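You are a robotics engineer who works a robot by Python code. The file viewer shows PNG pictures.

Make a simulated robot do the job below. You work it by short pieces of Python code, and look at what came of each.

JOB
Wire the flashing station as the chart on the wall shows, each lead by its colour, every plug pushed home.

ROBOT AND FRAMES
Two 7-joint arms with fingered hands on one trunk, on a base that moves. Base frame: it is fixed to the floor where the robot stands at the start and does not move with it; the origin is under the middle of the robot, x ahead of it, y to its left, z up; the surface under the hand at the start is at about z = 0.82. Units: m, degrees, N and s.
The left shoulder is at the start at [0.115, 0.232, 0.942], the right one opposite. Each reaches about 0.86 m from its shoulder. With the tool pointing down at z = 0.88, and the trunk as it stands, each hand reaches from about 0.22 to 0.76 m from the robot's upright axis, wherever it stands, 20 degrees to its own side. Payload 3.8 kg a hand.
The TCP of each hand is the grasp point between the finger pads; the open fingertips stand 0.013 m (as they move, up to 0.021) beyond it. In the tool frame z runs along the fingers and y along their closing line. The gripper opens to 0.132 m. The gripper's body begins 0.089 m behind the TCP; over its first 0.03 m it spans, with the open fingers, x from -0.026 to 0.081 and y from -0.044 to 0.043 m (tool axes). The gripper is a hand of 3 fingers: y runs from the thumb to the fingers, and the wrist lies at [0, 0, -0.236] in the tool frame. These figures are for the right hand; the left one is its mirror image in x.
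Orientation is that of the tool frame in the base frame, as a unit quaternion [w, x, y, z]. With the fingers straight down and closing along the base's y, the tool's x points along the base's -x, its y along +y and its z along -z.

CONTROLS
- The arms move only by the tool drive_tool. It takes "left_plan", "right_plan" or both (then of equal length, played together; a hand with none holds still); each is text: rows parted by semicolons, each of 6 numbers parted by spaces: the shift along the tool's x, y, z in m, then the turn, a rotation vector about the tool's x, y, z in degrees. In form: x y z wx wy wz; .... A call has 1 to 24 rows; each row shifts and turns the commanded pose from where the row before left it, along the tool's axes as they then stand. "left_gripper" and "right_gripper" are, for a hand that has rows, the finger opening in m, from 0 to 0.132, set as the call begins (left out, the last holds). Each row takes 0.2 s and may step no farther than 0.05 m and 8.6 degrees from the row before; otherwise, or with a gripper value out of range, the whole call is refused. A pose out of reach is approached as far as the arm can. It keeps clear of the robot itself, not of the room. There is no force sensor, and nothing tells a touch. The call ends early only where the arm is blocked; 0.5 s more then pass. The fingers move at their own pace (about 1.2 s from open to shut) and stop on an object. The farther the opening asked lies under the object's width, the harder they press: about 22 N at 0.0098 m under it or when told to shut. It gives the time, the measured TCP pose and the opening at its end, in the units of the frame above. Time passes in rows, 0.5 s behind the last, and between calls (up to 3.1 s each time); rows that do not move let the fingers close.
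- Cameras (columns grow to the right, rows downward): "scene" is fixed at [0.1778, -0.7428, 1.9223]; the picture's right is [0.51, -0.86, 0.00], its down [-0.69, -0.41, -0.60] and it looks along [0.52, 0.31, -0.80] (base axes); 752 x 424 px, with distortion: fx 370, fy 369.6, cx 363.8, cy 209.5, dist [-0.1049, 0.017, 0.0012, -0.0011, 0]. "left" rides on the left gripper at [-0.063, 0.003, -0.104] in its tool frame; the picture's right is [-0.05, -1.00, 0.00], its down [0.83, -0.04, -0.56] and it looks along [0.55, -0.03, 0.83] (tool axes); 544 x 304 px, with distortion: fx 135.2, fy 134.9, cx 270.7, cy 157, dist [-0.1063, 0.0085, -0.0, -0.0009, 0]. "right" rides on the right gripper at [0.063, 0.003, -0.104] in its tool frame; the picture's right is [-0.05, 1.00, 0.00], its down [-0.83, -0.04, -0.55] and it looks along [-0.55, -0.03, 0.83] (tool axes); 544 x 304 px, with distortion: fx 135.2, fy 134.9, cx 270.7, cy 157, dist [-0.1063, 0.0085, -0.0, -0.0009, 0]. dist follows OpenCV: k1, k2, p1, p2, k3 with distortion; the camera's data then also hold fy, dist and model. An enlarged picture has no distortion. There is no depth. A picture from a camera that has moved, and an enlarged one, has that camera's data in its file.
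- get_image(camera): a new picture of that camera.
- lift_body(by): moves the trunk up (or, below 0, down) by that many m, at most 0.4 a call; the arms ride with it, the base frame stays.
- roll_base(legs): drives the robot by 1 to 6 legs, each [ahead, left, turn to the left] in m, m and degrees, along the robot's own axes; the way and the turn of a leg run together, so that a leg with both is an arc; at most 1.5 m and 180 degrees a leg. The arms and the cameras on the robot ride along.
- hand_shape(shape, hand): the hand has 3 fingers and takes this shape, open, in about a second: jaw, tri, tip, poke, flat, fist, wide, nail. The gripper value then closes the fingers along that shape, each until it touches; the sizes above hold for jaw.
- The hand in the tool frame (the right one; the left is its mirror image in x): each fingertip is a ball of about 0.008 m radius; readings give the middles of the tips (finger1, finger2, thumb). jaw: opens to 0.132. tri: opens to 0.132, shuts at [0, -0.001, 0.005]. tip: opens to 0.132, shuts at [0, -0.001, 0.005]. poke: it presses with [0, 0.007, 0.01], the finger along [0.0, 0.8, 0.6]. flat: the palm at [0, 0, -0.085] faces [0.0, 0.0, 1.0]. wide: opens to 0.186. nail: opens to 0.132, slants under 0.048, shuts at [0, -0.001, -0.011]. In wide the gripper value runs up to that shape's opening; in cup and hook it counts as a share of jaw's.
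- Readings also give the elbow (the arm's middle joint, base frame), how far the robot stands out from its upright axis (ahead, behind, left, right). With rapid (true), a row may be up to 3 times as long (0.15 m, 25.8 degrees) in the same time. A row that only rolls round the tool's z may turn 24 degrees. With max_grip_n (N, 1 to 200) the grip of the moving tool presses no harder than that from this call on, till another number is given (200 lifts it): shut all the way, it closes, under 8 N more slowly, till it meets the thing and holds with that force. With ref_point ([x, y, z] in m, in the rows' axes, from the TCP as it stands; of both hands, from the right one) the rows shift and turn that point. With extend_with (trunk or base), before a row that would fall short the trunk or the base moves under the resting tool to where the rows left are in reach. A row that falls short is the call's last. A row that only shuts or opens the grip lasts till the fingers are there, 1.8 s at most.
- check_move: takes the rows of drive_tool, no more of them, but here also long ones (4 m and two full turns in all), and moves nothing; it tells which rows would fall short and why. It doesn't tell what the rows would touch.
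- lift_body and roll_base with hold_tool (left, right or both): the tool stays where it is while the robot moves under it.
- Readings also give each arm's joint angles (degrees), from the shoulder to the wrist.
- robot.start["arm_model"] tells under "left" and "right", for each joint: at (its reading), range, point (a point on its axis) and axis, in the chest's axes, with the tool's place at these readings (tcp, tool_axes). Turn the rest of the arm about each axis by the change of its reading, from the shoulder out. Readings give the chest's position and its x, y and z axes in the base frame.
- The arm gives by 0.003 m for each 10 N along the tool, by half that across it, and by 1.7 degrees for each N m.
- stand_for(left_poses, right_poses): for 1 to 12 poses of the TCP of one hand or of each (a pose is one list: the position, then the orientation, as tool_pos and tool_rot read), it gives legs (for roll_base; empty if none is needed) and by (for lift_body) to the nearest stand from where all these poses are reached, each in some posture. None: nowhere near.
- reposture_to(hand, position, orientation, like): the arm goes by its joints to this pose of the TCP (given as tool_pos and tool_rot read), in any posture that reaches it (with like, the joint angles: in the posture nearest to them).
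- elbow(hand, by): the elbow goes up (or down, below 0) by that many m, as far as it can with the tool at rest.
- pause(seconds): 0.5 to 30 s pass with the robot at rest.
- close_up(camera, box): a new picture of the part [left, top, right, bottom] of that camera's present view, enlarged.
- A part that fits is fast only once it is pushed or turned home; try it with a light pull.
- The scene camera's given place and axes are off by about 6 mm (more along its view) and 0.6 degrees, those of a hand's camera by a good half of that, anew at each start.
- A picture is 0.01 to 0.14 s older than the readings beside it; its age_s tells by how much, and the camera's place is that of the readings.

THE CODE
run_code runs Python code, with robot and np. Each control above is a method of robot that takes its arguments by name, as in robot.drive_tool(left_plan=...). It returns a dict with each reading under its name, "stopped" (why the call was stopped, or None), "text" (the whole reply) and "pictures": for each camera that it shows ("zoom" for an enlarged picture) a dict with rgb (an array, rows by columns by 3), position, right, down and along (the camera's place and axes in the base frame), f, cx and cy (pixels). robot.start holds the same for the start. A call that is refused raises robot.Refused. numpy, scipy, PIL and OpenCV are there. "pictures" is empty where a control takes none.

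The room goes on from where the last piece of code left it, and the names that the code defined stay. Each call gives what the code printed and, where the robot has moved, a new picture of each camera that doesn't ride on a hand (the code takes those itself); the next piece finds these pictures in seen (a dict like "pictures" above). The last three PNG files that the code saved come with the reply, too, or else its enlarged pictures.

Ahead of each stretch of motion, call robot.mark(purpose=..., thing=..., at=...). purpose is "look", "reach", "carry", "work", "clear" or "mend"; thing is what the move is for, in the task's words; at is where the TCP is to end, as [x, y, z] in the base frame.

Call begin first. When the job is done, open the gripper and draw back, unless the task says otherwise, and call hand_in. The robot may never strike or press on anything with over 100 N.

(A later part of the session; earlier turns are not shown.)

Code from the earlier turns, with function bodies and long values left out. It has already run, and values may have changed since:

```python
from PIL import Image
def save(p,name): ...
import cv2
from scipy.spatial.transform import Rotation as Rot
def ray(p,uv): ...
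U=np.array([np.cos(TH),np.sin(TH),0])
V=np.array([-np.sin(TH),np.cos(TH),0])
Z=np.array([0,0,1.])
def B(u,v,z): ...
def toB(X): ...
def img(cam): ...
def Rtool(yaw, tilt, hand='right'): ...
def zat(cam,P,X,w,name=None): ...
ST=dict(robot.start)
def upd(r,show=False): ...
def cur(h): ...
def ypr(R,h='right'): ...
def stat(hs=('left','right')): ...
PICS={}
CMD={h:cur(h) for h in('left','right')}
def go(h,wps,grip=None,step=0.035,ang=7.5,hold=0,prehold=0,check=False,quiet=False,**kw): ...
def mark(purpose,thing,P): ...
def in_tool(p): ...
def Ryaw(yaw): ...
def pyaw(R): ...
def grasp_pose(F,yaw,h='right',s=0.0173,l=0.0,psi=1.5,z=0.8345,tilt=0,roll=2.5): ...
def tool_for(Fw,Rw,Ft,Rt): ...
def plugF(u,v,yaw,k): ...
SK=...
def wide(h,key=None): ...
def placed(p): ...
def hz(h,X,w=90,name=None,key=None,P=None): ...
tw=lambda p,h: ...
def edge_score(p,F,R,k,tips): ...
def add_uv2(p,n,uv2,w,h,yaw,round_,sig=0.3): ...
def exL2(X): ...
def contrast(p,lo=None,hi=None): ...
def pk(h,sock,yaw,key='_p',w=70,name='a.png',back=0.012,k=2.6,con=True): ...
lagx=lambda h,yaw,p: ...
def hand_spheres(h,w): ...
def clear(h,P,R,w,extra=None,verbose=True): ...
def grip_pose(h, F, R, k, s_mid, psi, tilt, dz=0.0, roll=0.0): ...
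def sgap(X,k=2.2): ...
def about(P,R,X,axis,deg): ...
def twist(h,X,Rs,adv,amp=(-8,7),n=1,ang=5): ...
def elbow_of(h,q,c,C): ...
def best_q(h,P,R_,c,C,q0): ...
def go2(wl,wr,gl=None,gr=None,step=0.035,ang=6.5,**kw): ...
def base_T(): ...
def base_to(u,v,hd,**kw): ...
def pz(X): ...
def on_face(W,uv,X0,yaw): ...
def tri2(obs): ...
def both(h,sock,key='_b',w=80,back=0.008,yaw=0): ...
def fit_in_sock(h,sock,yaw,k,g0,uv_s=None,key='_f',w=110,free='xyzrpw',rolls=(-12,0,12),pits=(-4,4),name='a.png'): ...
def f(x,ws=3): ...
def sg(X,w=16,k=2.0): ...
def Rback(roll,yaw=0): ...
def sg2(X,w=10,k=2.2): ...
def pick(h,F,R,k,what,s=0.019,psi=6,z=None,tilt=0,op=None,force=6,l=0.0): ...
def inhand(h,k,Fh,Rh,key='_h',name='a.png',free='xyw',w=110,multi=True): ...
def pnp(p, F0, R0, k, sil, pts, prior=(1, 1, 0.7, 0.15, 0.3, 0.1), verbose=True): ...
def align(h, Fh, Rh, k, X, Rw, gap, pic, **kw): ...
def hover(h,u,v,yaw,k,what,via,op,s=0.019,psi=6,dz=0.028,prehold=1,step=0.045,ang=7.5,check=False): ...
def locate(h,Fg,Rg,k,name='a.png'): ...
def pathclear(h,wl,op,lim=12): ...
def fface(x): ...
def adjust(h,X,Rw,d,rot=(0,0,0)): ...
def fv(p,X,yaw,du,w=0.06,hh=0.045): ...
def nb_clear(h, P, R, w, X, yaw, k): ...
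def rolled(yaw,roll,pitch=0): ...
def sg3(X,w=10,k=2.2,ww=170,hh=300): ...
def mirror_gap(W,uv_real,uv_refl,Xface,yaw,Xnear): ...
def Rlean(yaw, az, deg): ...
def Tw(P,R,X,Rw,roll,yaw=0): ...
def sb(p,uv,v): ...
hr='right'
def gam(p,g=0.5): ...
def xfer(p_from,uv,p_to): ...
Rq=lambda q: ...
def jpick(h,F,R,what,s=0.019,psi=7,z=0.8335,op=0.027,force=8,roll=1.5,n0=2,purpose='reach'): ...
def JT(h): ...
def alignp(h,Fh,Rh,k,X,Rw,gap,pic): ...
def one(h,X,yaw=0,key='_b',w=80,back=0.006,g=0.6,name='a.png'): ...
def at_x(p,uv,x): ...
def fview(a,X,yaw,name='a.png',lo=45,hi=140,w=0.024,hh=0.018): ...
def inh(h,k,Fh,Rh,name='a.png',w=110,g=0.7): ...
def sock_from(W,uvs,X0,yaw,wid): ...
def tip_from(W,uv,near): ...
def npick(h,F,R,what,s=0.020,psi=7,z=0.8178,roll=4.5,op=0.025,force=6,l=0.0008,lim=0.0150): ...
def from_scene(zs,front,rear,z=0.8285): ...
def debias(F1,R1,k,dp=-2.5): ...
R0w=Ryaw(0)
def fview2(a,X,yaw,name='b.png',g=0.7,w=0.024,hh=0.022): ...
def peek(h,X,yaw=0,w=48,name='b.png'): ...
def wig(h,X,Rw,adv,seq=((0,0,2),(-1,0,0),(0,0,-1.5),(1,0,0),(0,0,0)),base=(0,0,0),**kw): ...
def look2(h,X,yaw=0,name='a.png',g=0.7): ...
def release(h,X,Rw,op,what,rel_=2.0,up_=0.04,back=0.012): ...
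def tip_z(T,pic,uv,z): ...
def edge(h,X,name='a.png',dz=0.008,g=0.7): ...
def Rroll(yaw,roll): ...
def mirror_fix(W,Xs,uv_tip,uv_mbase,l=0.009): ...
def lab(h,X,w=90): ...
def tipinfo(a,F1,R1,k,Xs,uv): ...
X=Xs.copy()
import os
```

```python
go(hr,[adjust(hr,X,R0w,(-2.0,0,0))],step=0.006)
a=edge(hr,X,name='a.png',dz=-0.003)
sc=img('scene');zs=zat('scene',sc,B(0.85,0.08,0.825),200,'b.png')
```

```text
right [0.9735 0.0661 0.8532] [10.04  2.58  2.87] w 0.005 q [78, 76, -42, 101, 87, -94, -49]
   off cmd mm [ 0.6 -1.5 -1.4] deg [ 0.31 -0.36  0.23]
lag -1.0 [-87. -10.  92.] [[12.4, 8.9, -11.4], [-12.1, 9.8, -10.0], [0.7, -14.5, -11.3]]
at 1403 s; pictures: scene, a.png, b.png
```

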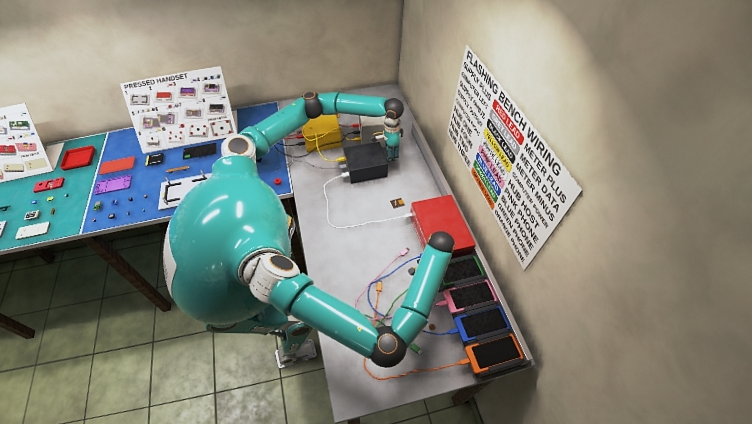

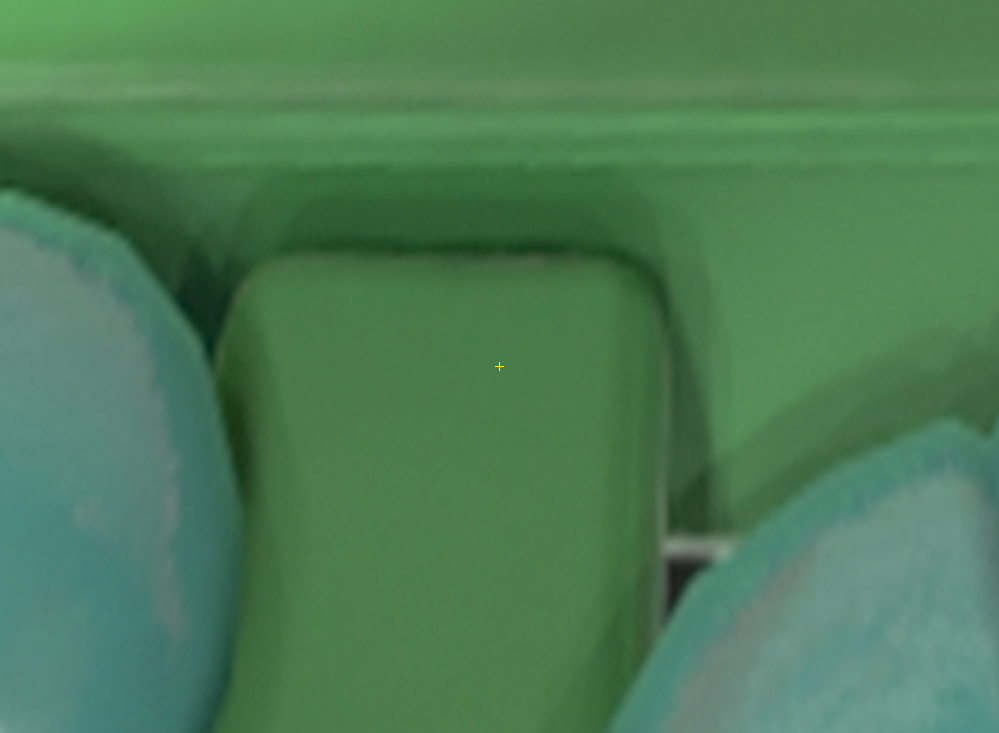

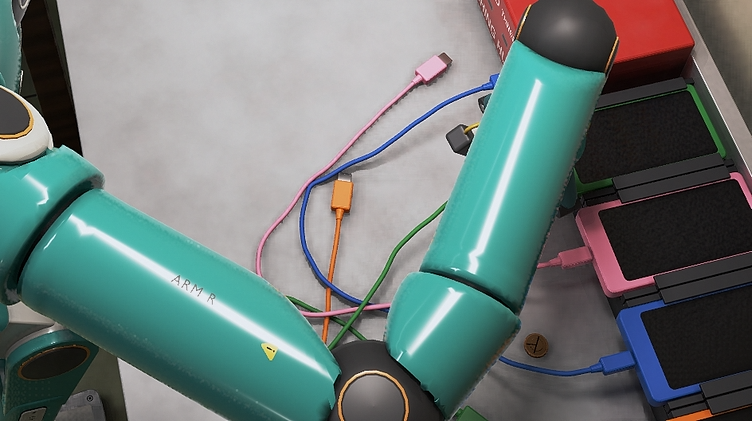

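```python
zs2=zat('scene',sc,B(0.945,0.205,0.825),70,'a.png')
wl=release(hr,X,R0w,0.021,'green lead, small plug',rel_=2.3)
Pw=B(0.915,0.16,0.915)
mark('reach','pink lead, big plug',B(0.931,0.198,0.834))
go(hr,wl+[(Pw,Rroll(24,1))],step=0.04)
upd(robot.hand_shape(shape='jaw',hand='right'));stat([hr])
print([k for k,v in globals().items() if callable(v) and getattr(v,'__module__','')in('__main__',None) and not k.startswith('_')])
```

```text
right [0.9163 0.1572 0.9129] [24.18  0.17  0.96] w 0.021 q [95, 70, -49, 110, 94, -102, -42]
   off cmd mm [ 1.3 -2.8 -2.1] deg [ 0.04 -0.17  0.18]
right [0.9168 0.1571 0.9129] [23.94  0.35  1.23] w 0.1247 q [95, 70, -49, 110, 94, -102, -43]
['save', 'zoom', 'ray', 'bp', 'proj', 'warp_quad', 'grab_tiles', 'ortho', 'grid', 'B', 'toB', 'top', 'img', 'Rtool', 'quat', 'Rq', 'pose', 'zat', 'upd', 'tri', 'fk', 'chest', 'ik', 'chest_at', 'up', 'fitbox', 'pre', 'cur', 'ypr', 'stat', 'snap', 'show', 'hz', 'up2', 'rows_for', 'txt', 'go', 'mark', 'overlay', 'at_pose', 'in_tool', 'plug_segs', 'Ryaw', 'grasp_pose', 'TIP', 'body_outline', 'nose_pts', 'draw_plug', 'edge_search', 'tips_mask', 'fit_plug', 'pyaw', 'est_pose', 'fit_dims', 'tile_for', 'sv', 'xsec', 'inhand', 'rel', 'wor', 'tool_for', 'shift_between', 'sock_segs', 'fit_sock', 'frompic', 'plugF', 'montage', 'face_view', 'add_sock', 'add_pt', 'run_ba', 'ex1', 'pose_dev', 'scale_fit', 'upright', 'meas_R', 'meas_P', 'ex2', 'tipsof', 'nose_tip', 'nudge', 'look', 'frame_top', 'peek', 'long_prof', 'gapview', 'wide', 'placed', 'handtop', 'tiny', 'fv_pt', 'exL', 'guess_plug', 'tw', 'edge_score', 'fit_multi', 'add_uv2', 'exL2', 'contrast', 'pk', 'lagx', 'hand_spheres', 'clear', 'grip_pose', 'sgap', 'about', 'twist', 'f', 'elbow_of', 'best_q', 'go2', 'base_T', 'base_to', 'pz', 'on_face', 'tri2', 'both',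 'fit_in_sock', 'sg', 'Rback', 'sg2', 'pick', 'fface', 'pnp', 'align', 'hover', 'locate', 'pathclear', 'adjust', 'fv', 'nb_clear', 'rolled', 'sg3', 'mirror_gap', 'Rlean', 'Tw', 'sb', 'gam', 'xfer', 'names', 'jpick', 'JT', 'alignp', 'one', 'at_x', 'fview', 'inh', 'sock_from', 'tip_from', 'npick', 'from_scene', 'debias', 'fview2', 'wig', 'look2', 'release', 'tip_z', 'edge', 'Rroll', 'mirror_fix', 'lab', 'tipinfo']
at 1410 s; pictures: scene, a.png
```

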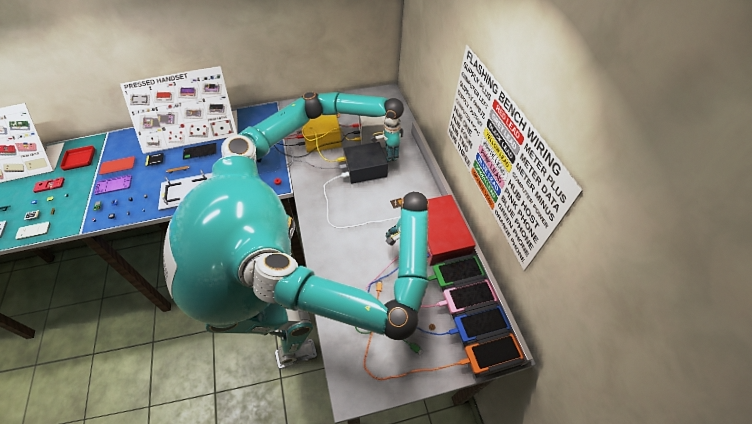

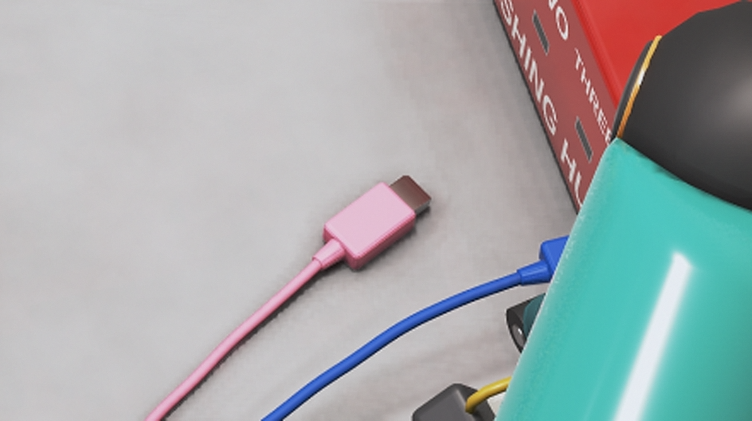

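```python
u,v,yaw=from_scene(zs2,(399,198),(339,240));print(u,v,yaw)
Fg=plugF(u,v,yaw,'A');Pg,Rg=grasp_pose(Fg,yaw,hr,s=0.0185,psi=7,z=0.856,roll=0)
go(hr,[(Pg+0.036*Z,Rg),(Pg,Rg)],grip=0.027,prehold=1,step=0.014)
F,R=locate(hr,Fg,Ryaw(yaw),'A')
a=wide(hr);save(gam(a,0.8),'b.png')
```

```text
0.9295136916681505 0.1947640913617242 23.66464642696171
right [0.9257 0.1924 0.8551] [30.8   0.57  0.07] w 0.0263 q [92, 62, -54, 108, 86, -98, -47]
   off cmd mm [ 1.1 -0.2 -0.9] deg [ 0.35 -0.45  0.13]
score 4.99 fit {'x': np.float64(0.01), 'y': np.float64(0.01), 'w': np.float64(0.04)} n 81 rms 0.53
[0.9403 0.2017 0.825 ] 24.5
at 1419 s; pictures: scene, a.png, b.png
```

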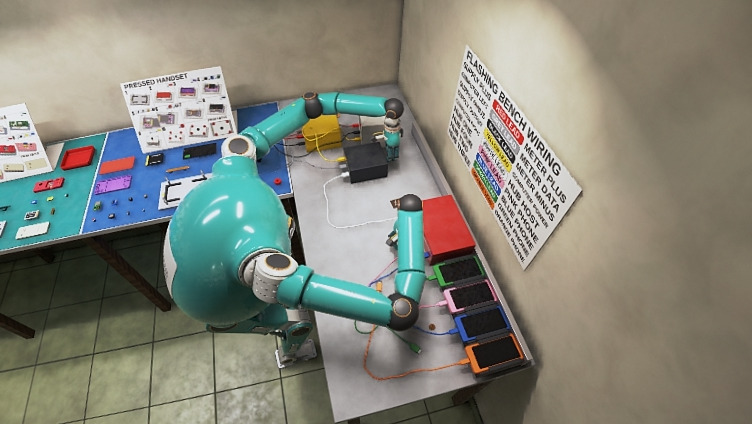

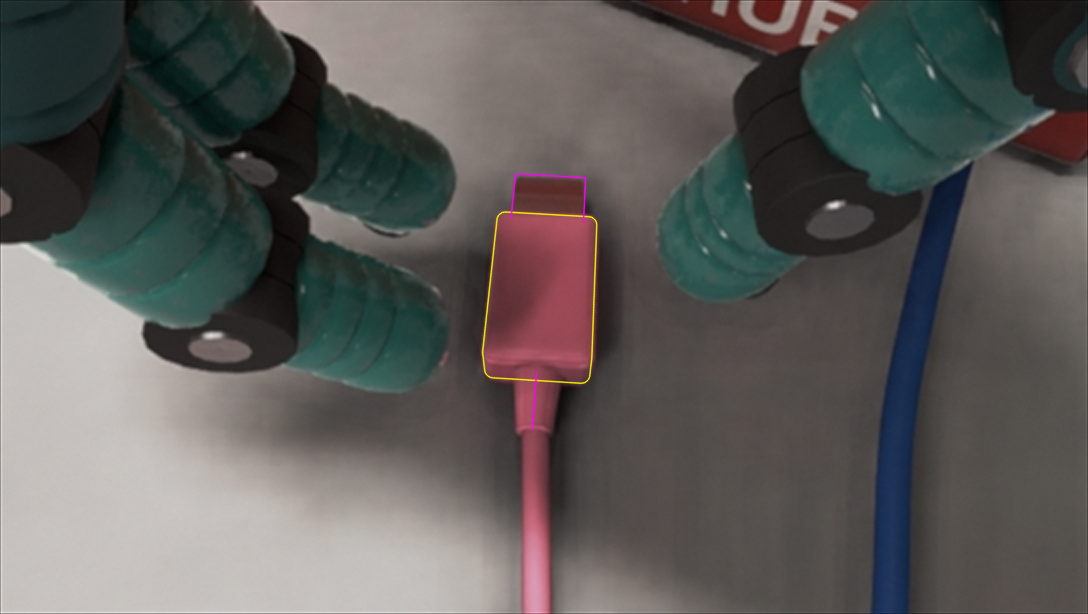

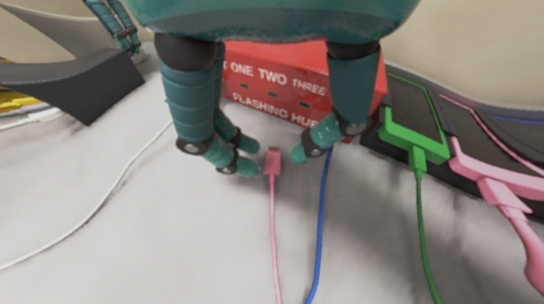

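```python
T=in_tool(PICS['_g'])
def onx(T,uv,x):
    o,d=ray(T,np.array(uv,float)/2);return ((o+d*((x-o[0])/d[0]))*1e3).round(1)
print('thumb j3',onx(T,(838,218),0.009),'j2',onx(T,(1098,62),0.011),'f1 j3',onx(T,(220,346),0.021),'j2',onx(T,(-15,200),0.023), np.round(np.array(ST[hr+'_fingertips'])*1e3,1).tolist())
```

```text
thumb j3 [  9.  -31.5 -13.3] j2 [ 11.  -46.2 -41.4] f1 j3 [ 21.   35.8 -12.5] j2 [ 23.   43.7 -44.4] [[13.0, 20.8, 5.2], [-11.6, 20.7, 4.8], [0.3, -22.8, 4.2]]
at 1419 s; pictures: none, as the robot has not moved
```

```python
_nail_spheres=hand_spheres
def hand_spheres(h,w):
    if ST[h+'_shape']=='nail':return _nail_spheres(h,w)
    sg=-1 if h=='right' else 1;out=[];yb=w/2+0.008
    for x,s in((sg*0.012,1),(-sg*0.012,1),(0,-1)):
        ch=[((yb,0.0045),0.008),((yb+0.0125,-0.013),0.0097),((0.046+0.7*(yb-0.0215),-0.043),0.012),((0.037,-0.092),0.0135)]
        for (a,ra),(b_,rb) in zip(ch[:-1],ch[1:]):
            for t in np.linspace(0,1,6): out.append((x,s*(a[0]+(b_[0]-a[0])*t),a[1]+(b_[1]-a[1])*t,ra+(rb-ra)*t))
    for y in(-0.03,0,0.03):
        for x in(-0.013,0.013):
            for z in(-0.102,-0.12,-0.14):out.append((x,y,z,0.014))
    for y in(-0.015,0.015):
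        for x in(0.055,0.074):out.append((-sg*x,y+0.003,-0.096,0.007))
    return np.array(out)
Pg,Rg=grasp_pose(F,pyaw(R),hr,s=0.0185,psi=7,z=0.8335,roll=1.2)
s=hand_spheres(hr,0.027);Q=Pg+s[:,:3]@Rg.T
for nm,c,r in(('relief end',B(0.961,0.15,0.859),0.003),('cord',B(0.95,0.149,0.858),0.002),('cord2',B(0.94,0.147,0.857),0.002)):print(nm,round(((np.linalg.norm(Q-c,axis=1)-s[:,3]).min()-r)*1e3,1))
clear(hr,Pg,Rg,0.027)
for yw in(8,12):
    Rh=Rtool(0,0).T@Ryaw(0)@Rot.from_rotvec([-3,0,-yw],degrees=True).as_matrix();Ph,Rt=tool_for(SK['h1']+0.003*V,R0w,np.array([-0.0175,-0.004,0.0075]),Rh)
    print(yw,nb_clear(hr,Ph,Rt,0.0146,SK['hH'],0,'C'),nb_clear(hr,Ph,Rt,0.0146,SK['h1']+0.045*V,0,'A'),nb_clear(hr,Ph,Rt,0.0146,SK['h1']-0.039*V,0,'A'),end=' ');clear(hr,Ph,Rt,0.0146)
```

```text
relief end 4.3
cord -1.2
cord2 1.0
{}
8 6.8 4.8 5.9 {'hub': (np.float64(-0.2), [-12.0, 36.0, -31.0])}
12 7.4 5.3 5.1 {'hub': (np.float64(-1.6), [0.0, -39.0, -37.0])}
at 1419 s; pictures: none, as the robot has not moved
```

```python
jpick(hr,F,R,'pink lead, big plug',s=0.0190,psi=7,z=0.8337,op=0.027,force=8.3,roll=1.2,n0=0)
Pm,Rm_=cur(hr);Fh0=CMD[hr][1].T@(F-CMD[hr][0]);Fh0[2]=(Rm_.T@(F-Pm))[2];Rh0=Rm_.T@R
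F1,R1=inh(hr,'A',Fh0,Rh0)
```

```text
right [0.925  0.1926 0.8357] [31.72  0.57  0.99] w 0.0266 q [90, 62, -54, 107, 84, -96, -49]
   off cmd mm [ 2.  -1.2  2. ] deg [ 0.05 -0.47  0.25]
right [0.9254 0.1922 0.8354] [31.72  0.69  1.01] w 0.0101 q [90, 62, -54, 108, 84, -96, -49]
   off cmd mm [ 2.4 -1.6  1.7] deg [ 0.13 -0.56  0.25]
[[12.0, 10.0, 4.8], [-12.1, 12.3, 6.2], [-0.3, -14.9, 4.0]]
score 4.86 fit {'x': np.float64(0.0), 'y': np.float64(-0.11), 'w': np.float64(-0.3)} n 45 rms 0.77
in hand [-20.4  -4.1  10.6] rpw [ -1.1   0.6 -11.8] [[12.0, 10.0, 4.8], [-12.1, 12.3, 6.2], [-0.3, -14.9, 4.0]]
at 1424 s; pictures: scene, a.png
```

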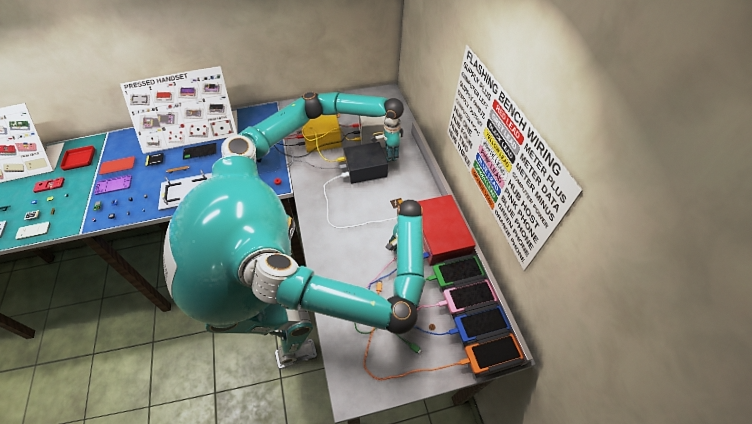

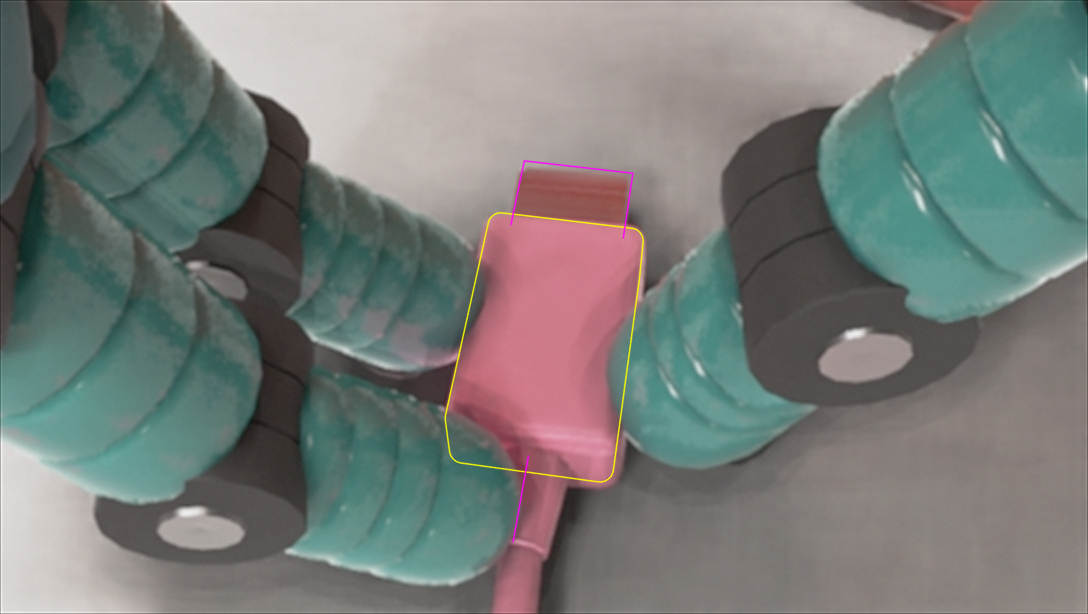

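```python
X=B(0.9946,0.2765,0.8600)
F1b=np.array([-0.0185,-0.004,0.0085])
Pt,Rt=tool_for(X-(0.009+0.010)*U+0.001*Z,R0w,F1b,R1)
P0,R0=CMD[hr]
mark('carry','pink lead, big plug to HUB ONE',Pt)
go(hr,[(P0+0.006*Z,R0),(P0+0.014*Z,R0)],quiet=True)
F2,R2=inh(hr,'A',F1b,R1)
```

```text
score 4.7 fit {'x': np.float64(0.04), 'y': np.float64(0.11), 'w': np.float64(0.29)} n 42 rms 0.95
in hand [-19.5  -3.4   8.5] rpw [ -1.1   0.6 -10.1] [[11.6, 7.7, 4.2], [-11.2, 12.8, 6.3], [-0.2, -13.9, 4.4]]
at 1427 s; pictures: scene, a.png
```

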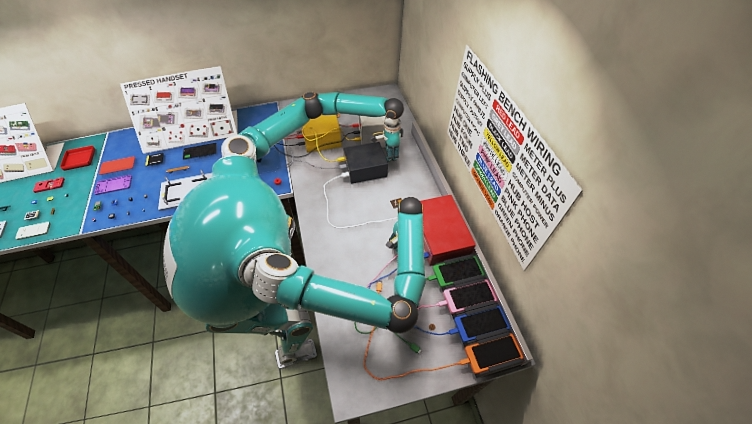

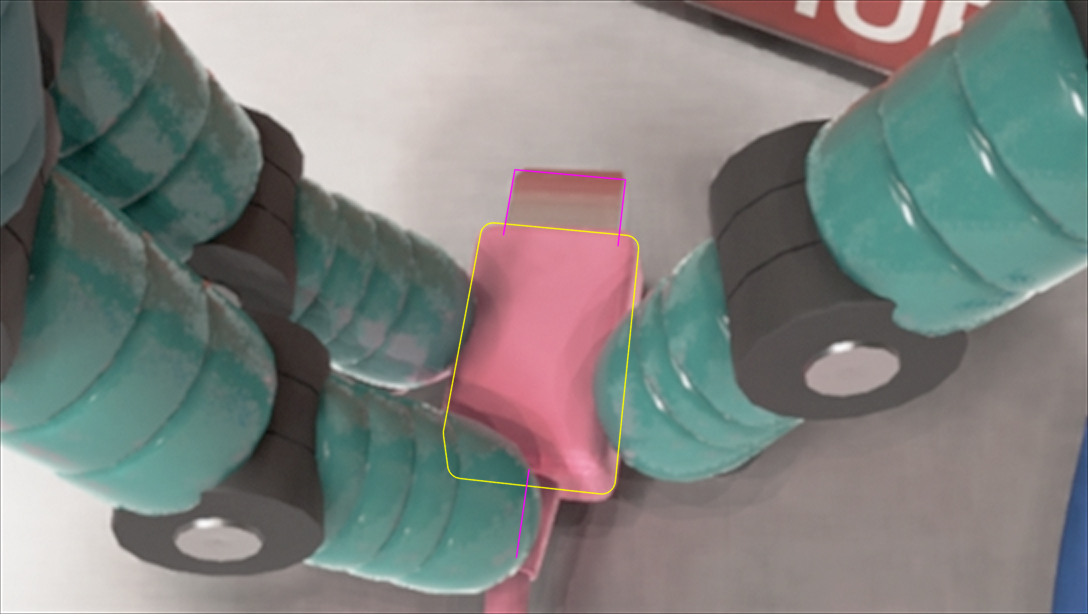

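```python
mark('mend','pink lead, big plug (grip anew further forward)',P0)
go(hr,[(P0+0.004*Z,R0)],quiet=True,step=0.006)
go(hr,[(P0+0.0045*Z,R0)],grip=0.026,hold=1)
F,R=locate(hr,F,R,'A')
```

```text
right [0.9245 0.1928 0.8376] [31.84  0.45  1.09] w 0.0265 q [90, 62, -54, 107, 85, -96, -49]
   off cmd mm [ 1.4 -0.9 -0.6] deg [ 0.07 -0.31  0.36]
score 5.0 fit {'x': np.float64(0.0), 'y': np.float64(0.03), 'w': np.float64(0.04)} n 80 rms 0.63
[0.9414 0.2034 0.825 ] 26.6
at 1431 s; pictures: scene, a.png
```

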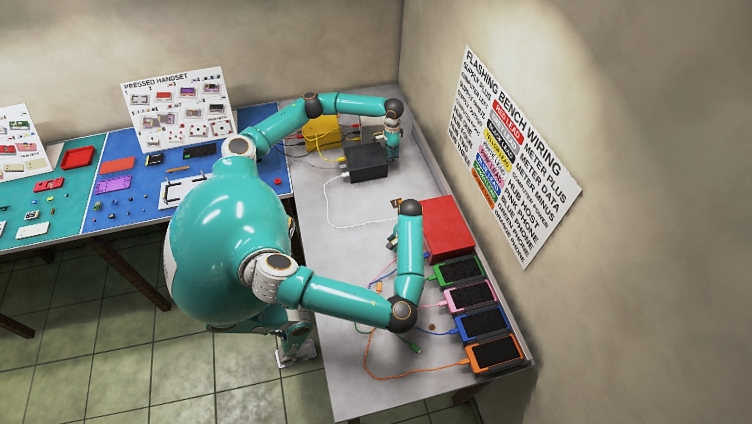

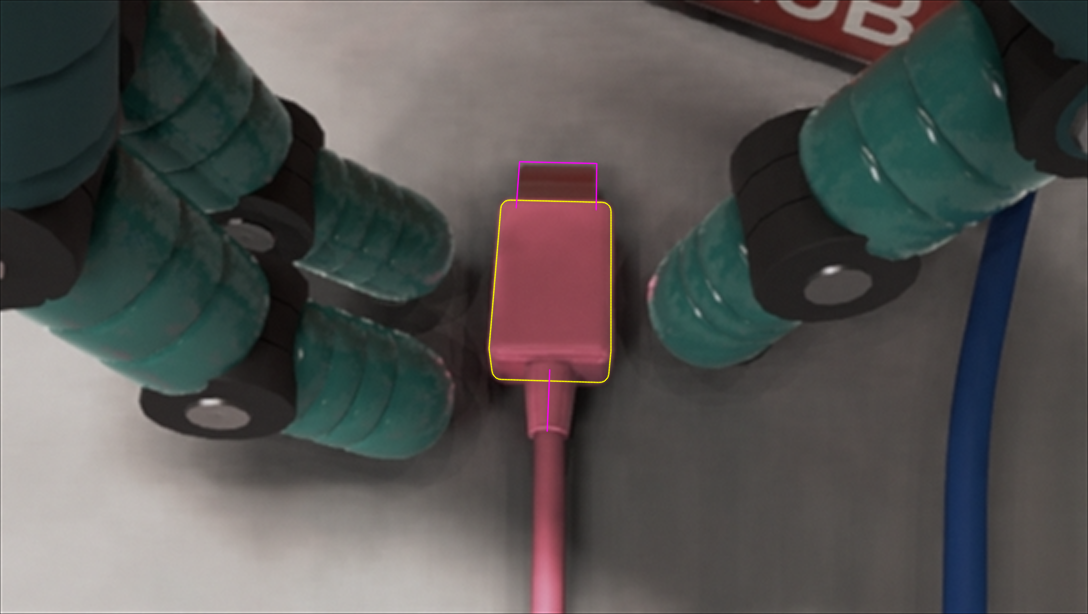

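```python
def jgrip(F,R,what,s=0.0168,psi=7,z=0.8335,roll=2.3,force=8.3,purpose='reach',via=0.004):
    Pg,Rg=grasp_pose(F,pyaw(R),hr,s=s,psi=psi,z=z,roll=roll,tilt=0)
    mark(purpose,what,Pg)
    go(hr,[(Pg+via*Z,Rg),(Pg,Rg)],step=0.02)
    go(hr,[],grip=0.0,hold=1,max_grip_n=force)
    Pm,Rm_=cur(hr);Fh0=CMD[hr][1].T@(F-CMD[hr][0]);Fh0[2]=0.0085;Rh0=Rm_.T@R
    return inh(hr,'A',Fh0,Rh0)
F1,R1=jgrip(F,R,'pink lead, big plug (grip anew)',purpose='mend')
```

```text
right [0.9288 0.1938 0.8343] [33.8   0.49  2.01] w 0.0273 q [90, 62, -54, 106, 85, -96, -52]
   off cmd mm [ 2.4 -2.1  0.8] deg [-0.12 -0.32  0.21]
right [0.9292 0.1944 0.8348] [33.8   0.6   2.02] w 0.0142 q [90, 62, -54, 106, 85, -96, -52]
   off cmd mm [ 2.8 -1.5  1.3] deg [-0.04 -0.41  0.21]
score 4.92 fit {'x': np.float64(-0.01), 'y': np.float64(-0.0), 'w': np.float64(0.03)} n 48 rms 0.55
in hand [-16.6  -2.3   8.5] rpw [-2.   0.5 -5.8] [[12.8, 13.7, 4.3], [-11.8, 13.3, 4.7], [0.4, -15.6, 3.9]]
at 1436 s; pictures: scene, a.png
```

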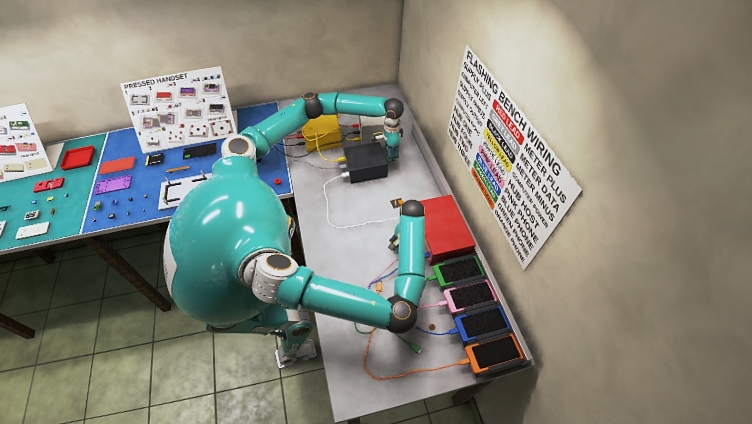

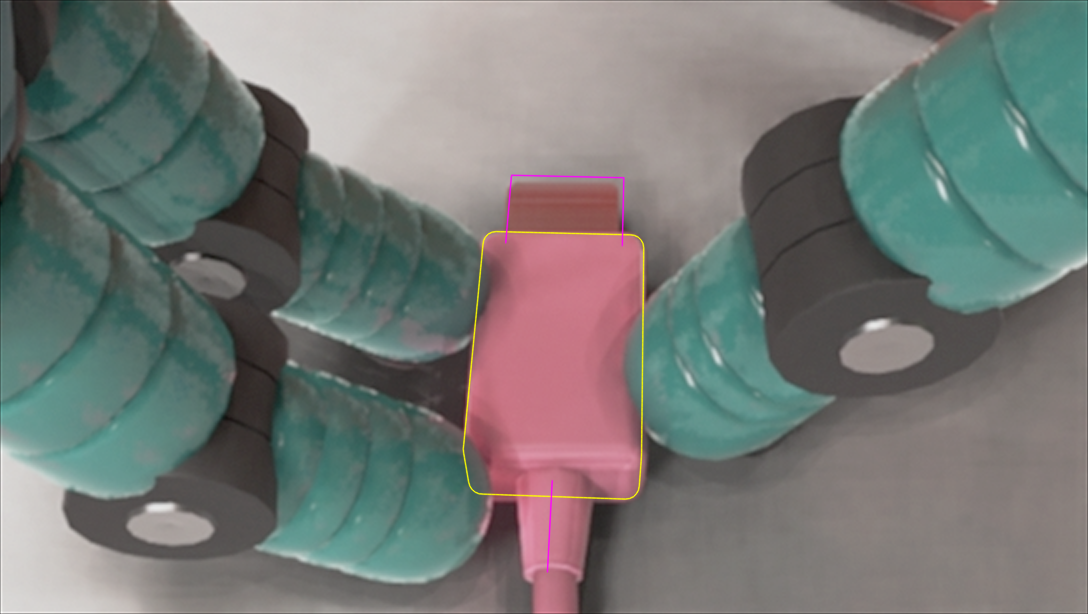

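```python
Pt,Rt=tool_for(X-(0.009+0.009)*U+0.0015*Z,R0w,F1,R1)
P0,R0=CMD[hr];print(toB(Pt),ypr(Rt,hr))
wl=[(P0+0.006*Z,R0),(P0+0.014*Z,R0),(B(0.935,0.225,0.866),Rroll(24,2)),(Pt-0.010*U-0.004*V+0.002*Z,Rt),(Pt,Rt)]
pathclear(hr,wl,0.0142,lim=6)
mark('carry','pink lead, big plug to HUB ONE',Pt)
go(hr,wl,step=0.02,ang=5)
F1,R1=inh(hr,'A',F1,R1,name='b.png')
a=hz(hr,X-0.014*U,120,'a.png','_z');W=placed(a)
```

```text
[0.95975577 0.27674945 0.86990444] [5.82617448 0.59972432 2.01900416]
right [0.9592 0.2764 0.8692] [6.   0.97 2.05] w 0.0141 q [99, 48, -56, 92, 83, -99, -23]
   off cmd mm [-0.5 -0.3 -0.7] deg [ 0.07 -0.36  0.16]
score 4.96 fit {'x': np.float64(0.0), 'y': np.float64(0.1), 'w': np.float64(0.23)} n 49 rms 0.58
in hand [-16.7  -2.    8.5] rpw [-2.   0.5 -4.3] [[12.8, 13.7, 4.3], [-11.8, 13.5, 4.3], [0.4, -15.6, 3.9]]
at 1443 s; pictures: scene, b.png, a.png
```

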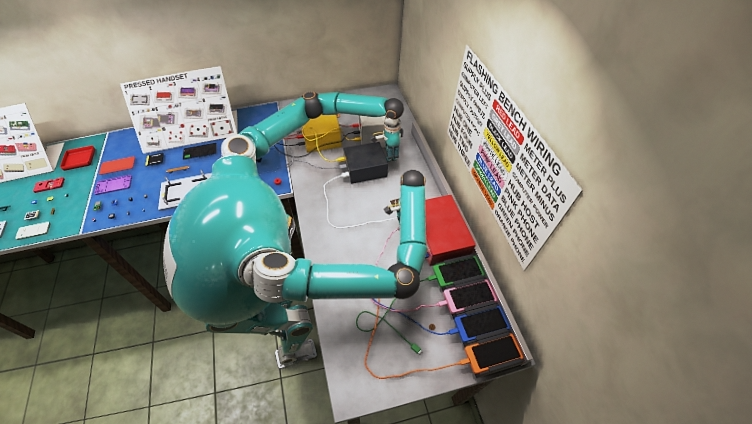

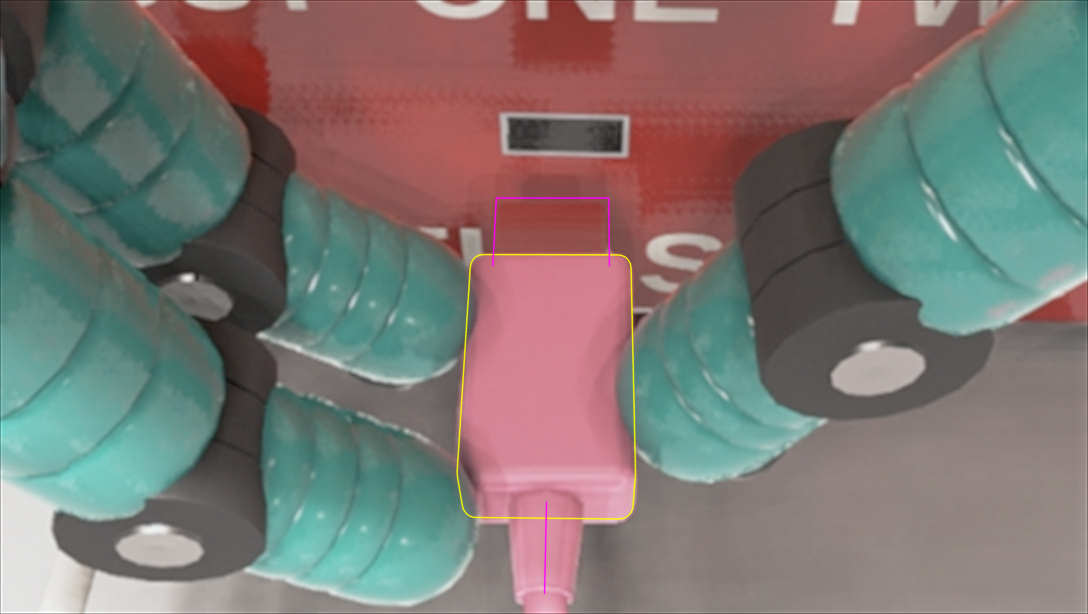

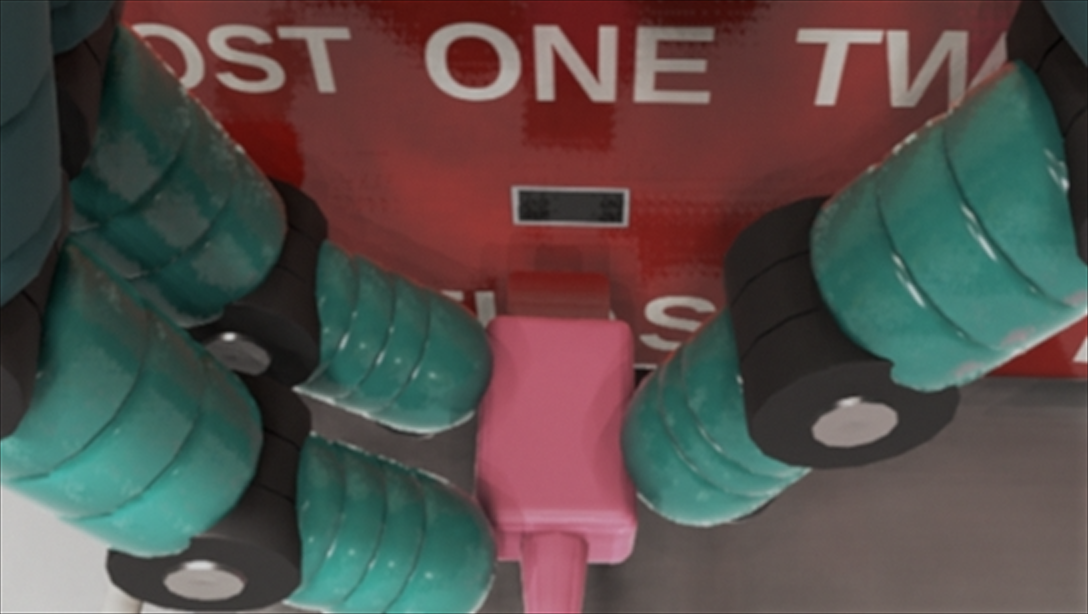

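```python
Xs=sock_from(W,[(511,186),(630,188),(513,225),(628,227)],X,0,14.39);print('sock',toB(Xs).round(4))
tipinfo(a,F1,R1,'A',Xs,(558,273))
def mir2(W,Xs,uv_tip,uv_mbot,hh=0.0034):
    o,d1=ray(W,np.array(uv_tip)/2);o,d2=ray(W,np.array(uv_mbot)/2);best=None
    for g in np.arange(0,0.016,0.0001):
        p1=o+d1*(((Xs-o)@U-g)/(d1@U));p2=o+d2*(((Xs-o)@U+g)/(d2@U));e=abs(p1[2]-hh-p2[2])
        if best is None or e<best[0]:best=(e,toB(p1-Xs)*1e3,toB(p2-Xs)*1e3)
    print('mirror: tip top',best[1].round(1),'mirror bottom',best[2].round(1))
mir2(W,Xs,(558,273),(568,149))
Image.fromarray(cv2.resize(np.asarray(gam(a,0.8)['rgb'])[25:175,215:355],None,fx=6,fy=6,interpolation=cv2.INTER_CUBIC)).save('a.png')
```

```text
sock [0.9958 0.2762 0.8614]
tip top - sock [-11.    1.    0.6] model [-10.1   0.9   1.4] ray [ 0.63  0.04 -0.77] rot [-0.1 -0.6  1.8]
mirror: tip top [-11.8   0.9   1.5] mirror bottom [11.8  0.8 -1.9]
at 1443 s; pictures: a.png
```

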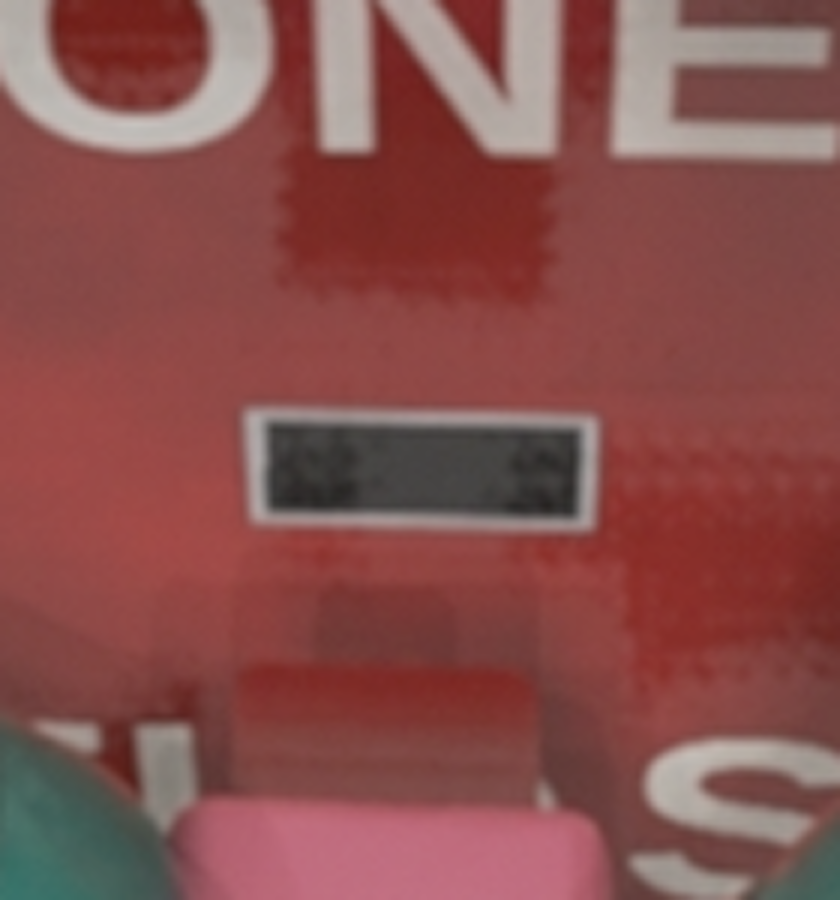

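```python
X=Xs.copy();SK['h1']=X.copy()
mark('work','pink lead, big plug into HUB ONE',CMD[hr][0]+0.020*U)
go(hr,[adjust(hr,X,R0w,(9.0,-1.15,0.5),rot=(0,0,-1.2))])
a=peek(hr,X,0)
```

```text
right [0.9692 0.2749 0.8694] [4.77 0.8  2.13] w 0.0138 q [100, 48, -56, 90, 83, -99, -24]
   off cmd mm [ 0.4 -1.4 -1. ] deg [ 0.13 -0.19  0.13]
lag 0.1 [-0.6  0.3 -1.1] cam [-90.  -4. 109.] [[12.8, 13.7, 4.3], [-11.3, 12.8, 5.0], [0.4, -15.6, 3.9]]
at 1445 s; pictures: scene, b.png
```

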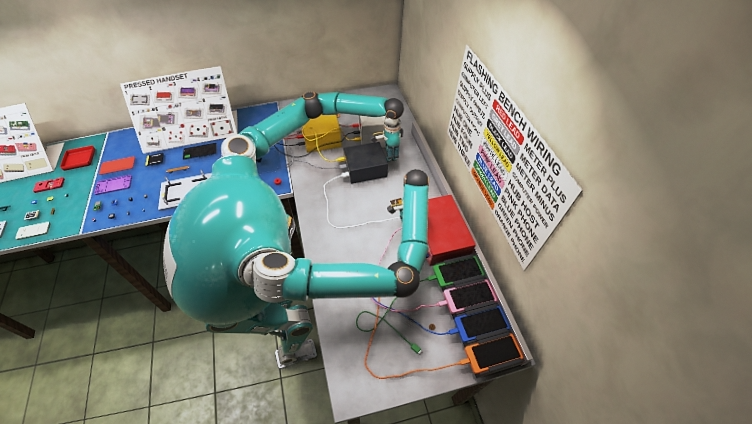

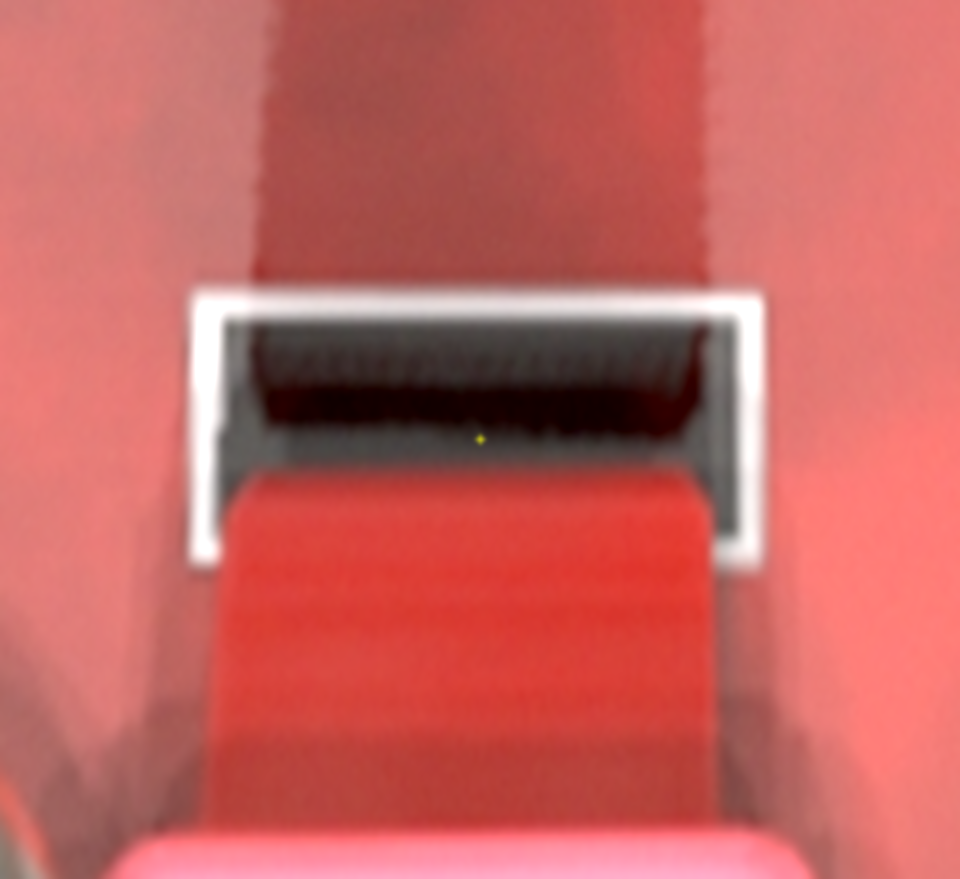

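```python
go(hr,[adjust(hr,X,R0w,(0.8,0,0.8),rot=(-0.8,0,0)),adjust(hr,X,R0w,(3.8,0,0.8),rot=(-0.8,0,0))])
a=peek(hr,X,0)
```

```text
right [0.972  0.2749 0.8695] [4.9  0.53 1.54] w 0.0146 q [100, 47, -56, 88, 83, -100, -25]
   off cmd mm [-0.6 -1.6 -1.7] deg [0.32 0.03 0.28]
lag -0.1 [ 0.8 -0.8 -1.3] cam [-86.  -3. 110.] [[12.8, 13.7, 4.3], [-11.4, 14.1, 4.8], [0.4, -15.6, 3.9]]
at 1450 s; pictures: scene, b.png
```

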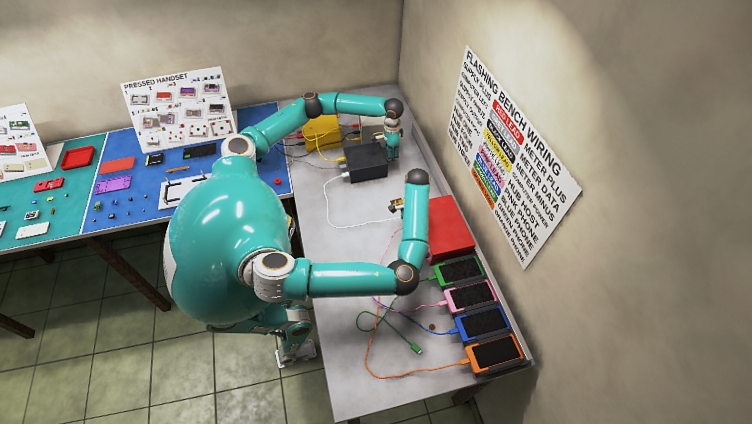

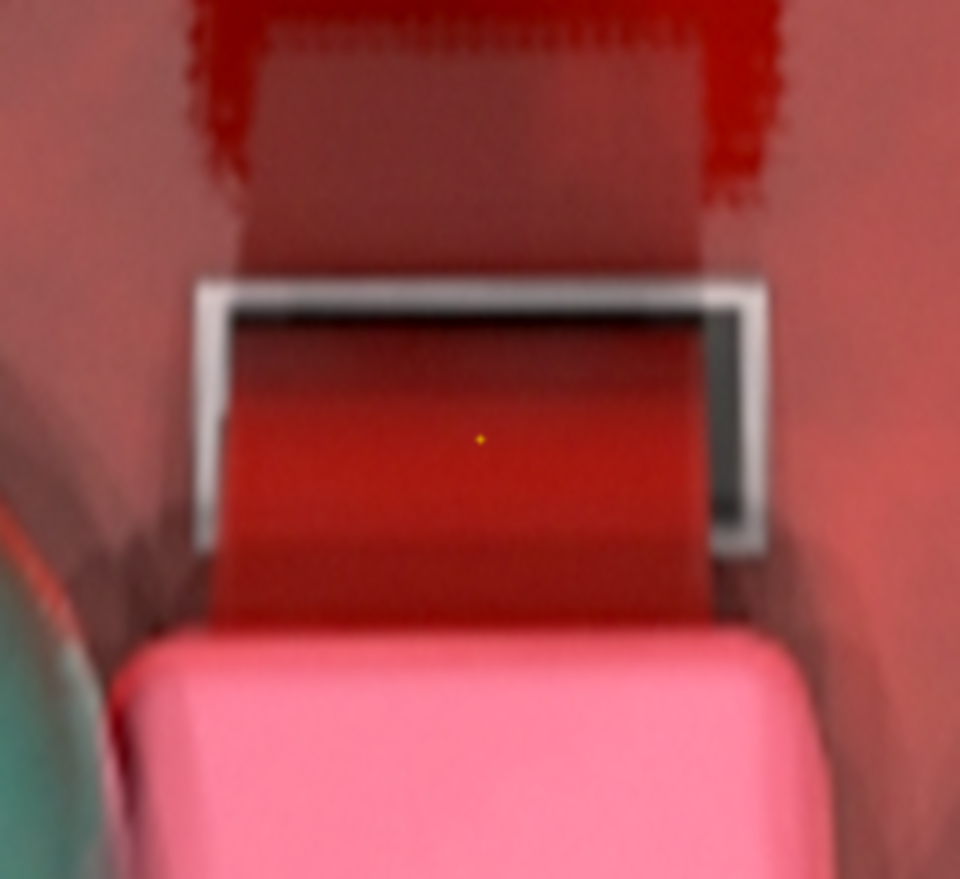

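```python
go(hr,[adjust(hr,X,R0w,(1.8,-0.4,-0.1))],quiet=True)
go(hr,[],grip=0.0,hold=1,max_grip_n=16,quiet=True);print(np.round(np.array(ST[hr+'_fingertips'])*1e3,1).tolist())
wig(hr,X,R0w,5.0,seq=((0,0,1.5),(-1,0,0),(0,0,-1.5),(1,0,0),(0,0,0)))
a=peek(hr,X+0.002*Z,0)
a=hz(hr,X-0.014*U,120,'a.png','_z')
```

```text
[[12.3, 12.4, 4.1], [-12.1, 12.8, 5.9], [0.3, -14.8, 4.6]]
right [0.9774 0.275  0.8704] [4.65 0.46 1.39] w 0.014 q [100, 47, -56, 87, 83, -100, -26]
   off cmd mm [-2.  -1.1 -0.7] deg [0.17 0.09 0.03]
lag 2.6 [-3.3  0.  -1.1] cam [-79.  -3. 108.] [[12.3, 12.4, 4.1], [-12.1, 12.8, 5.9], [0.3, -14.8, 4.6]]
at 1458 s; pictures: scene, b.png, a.png
```

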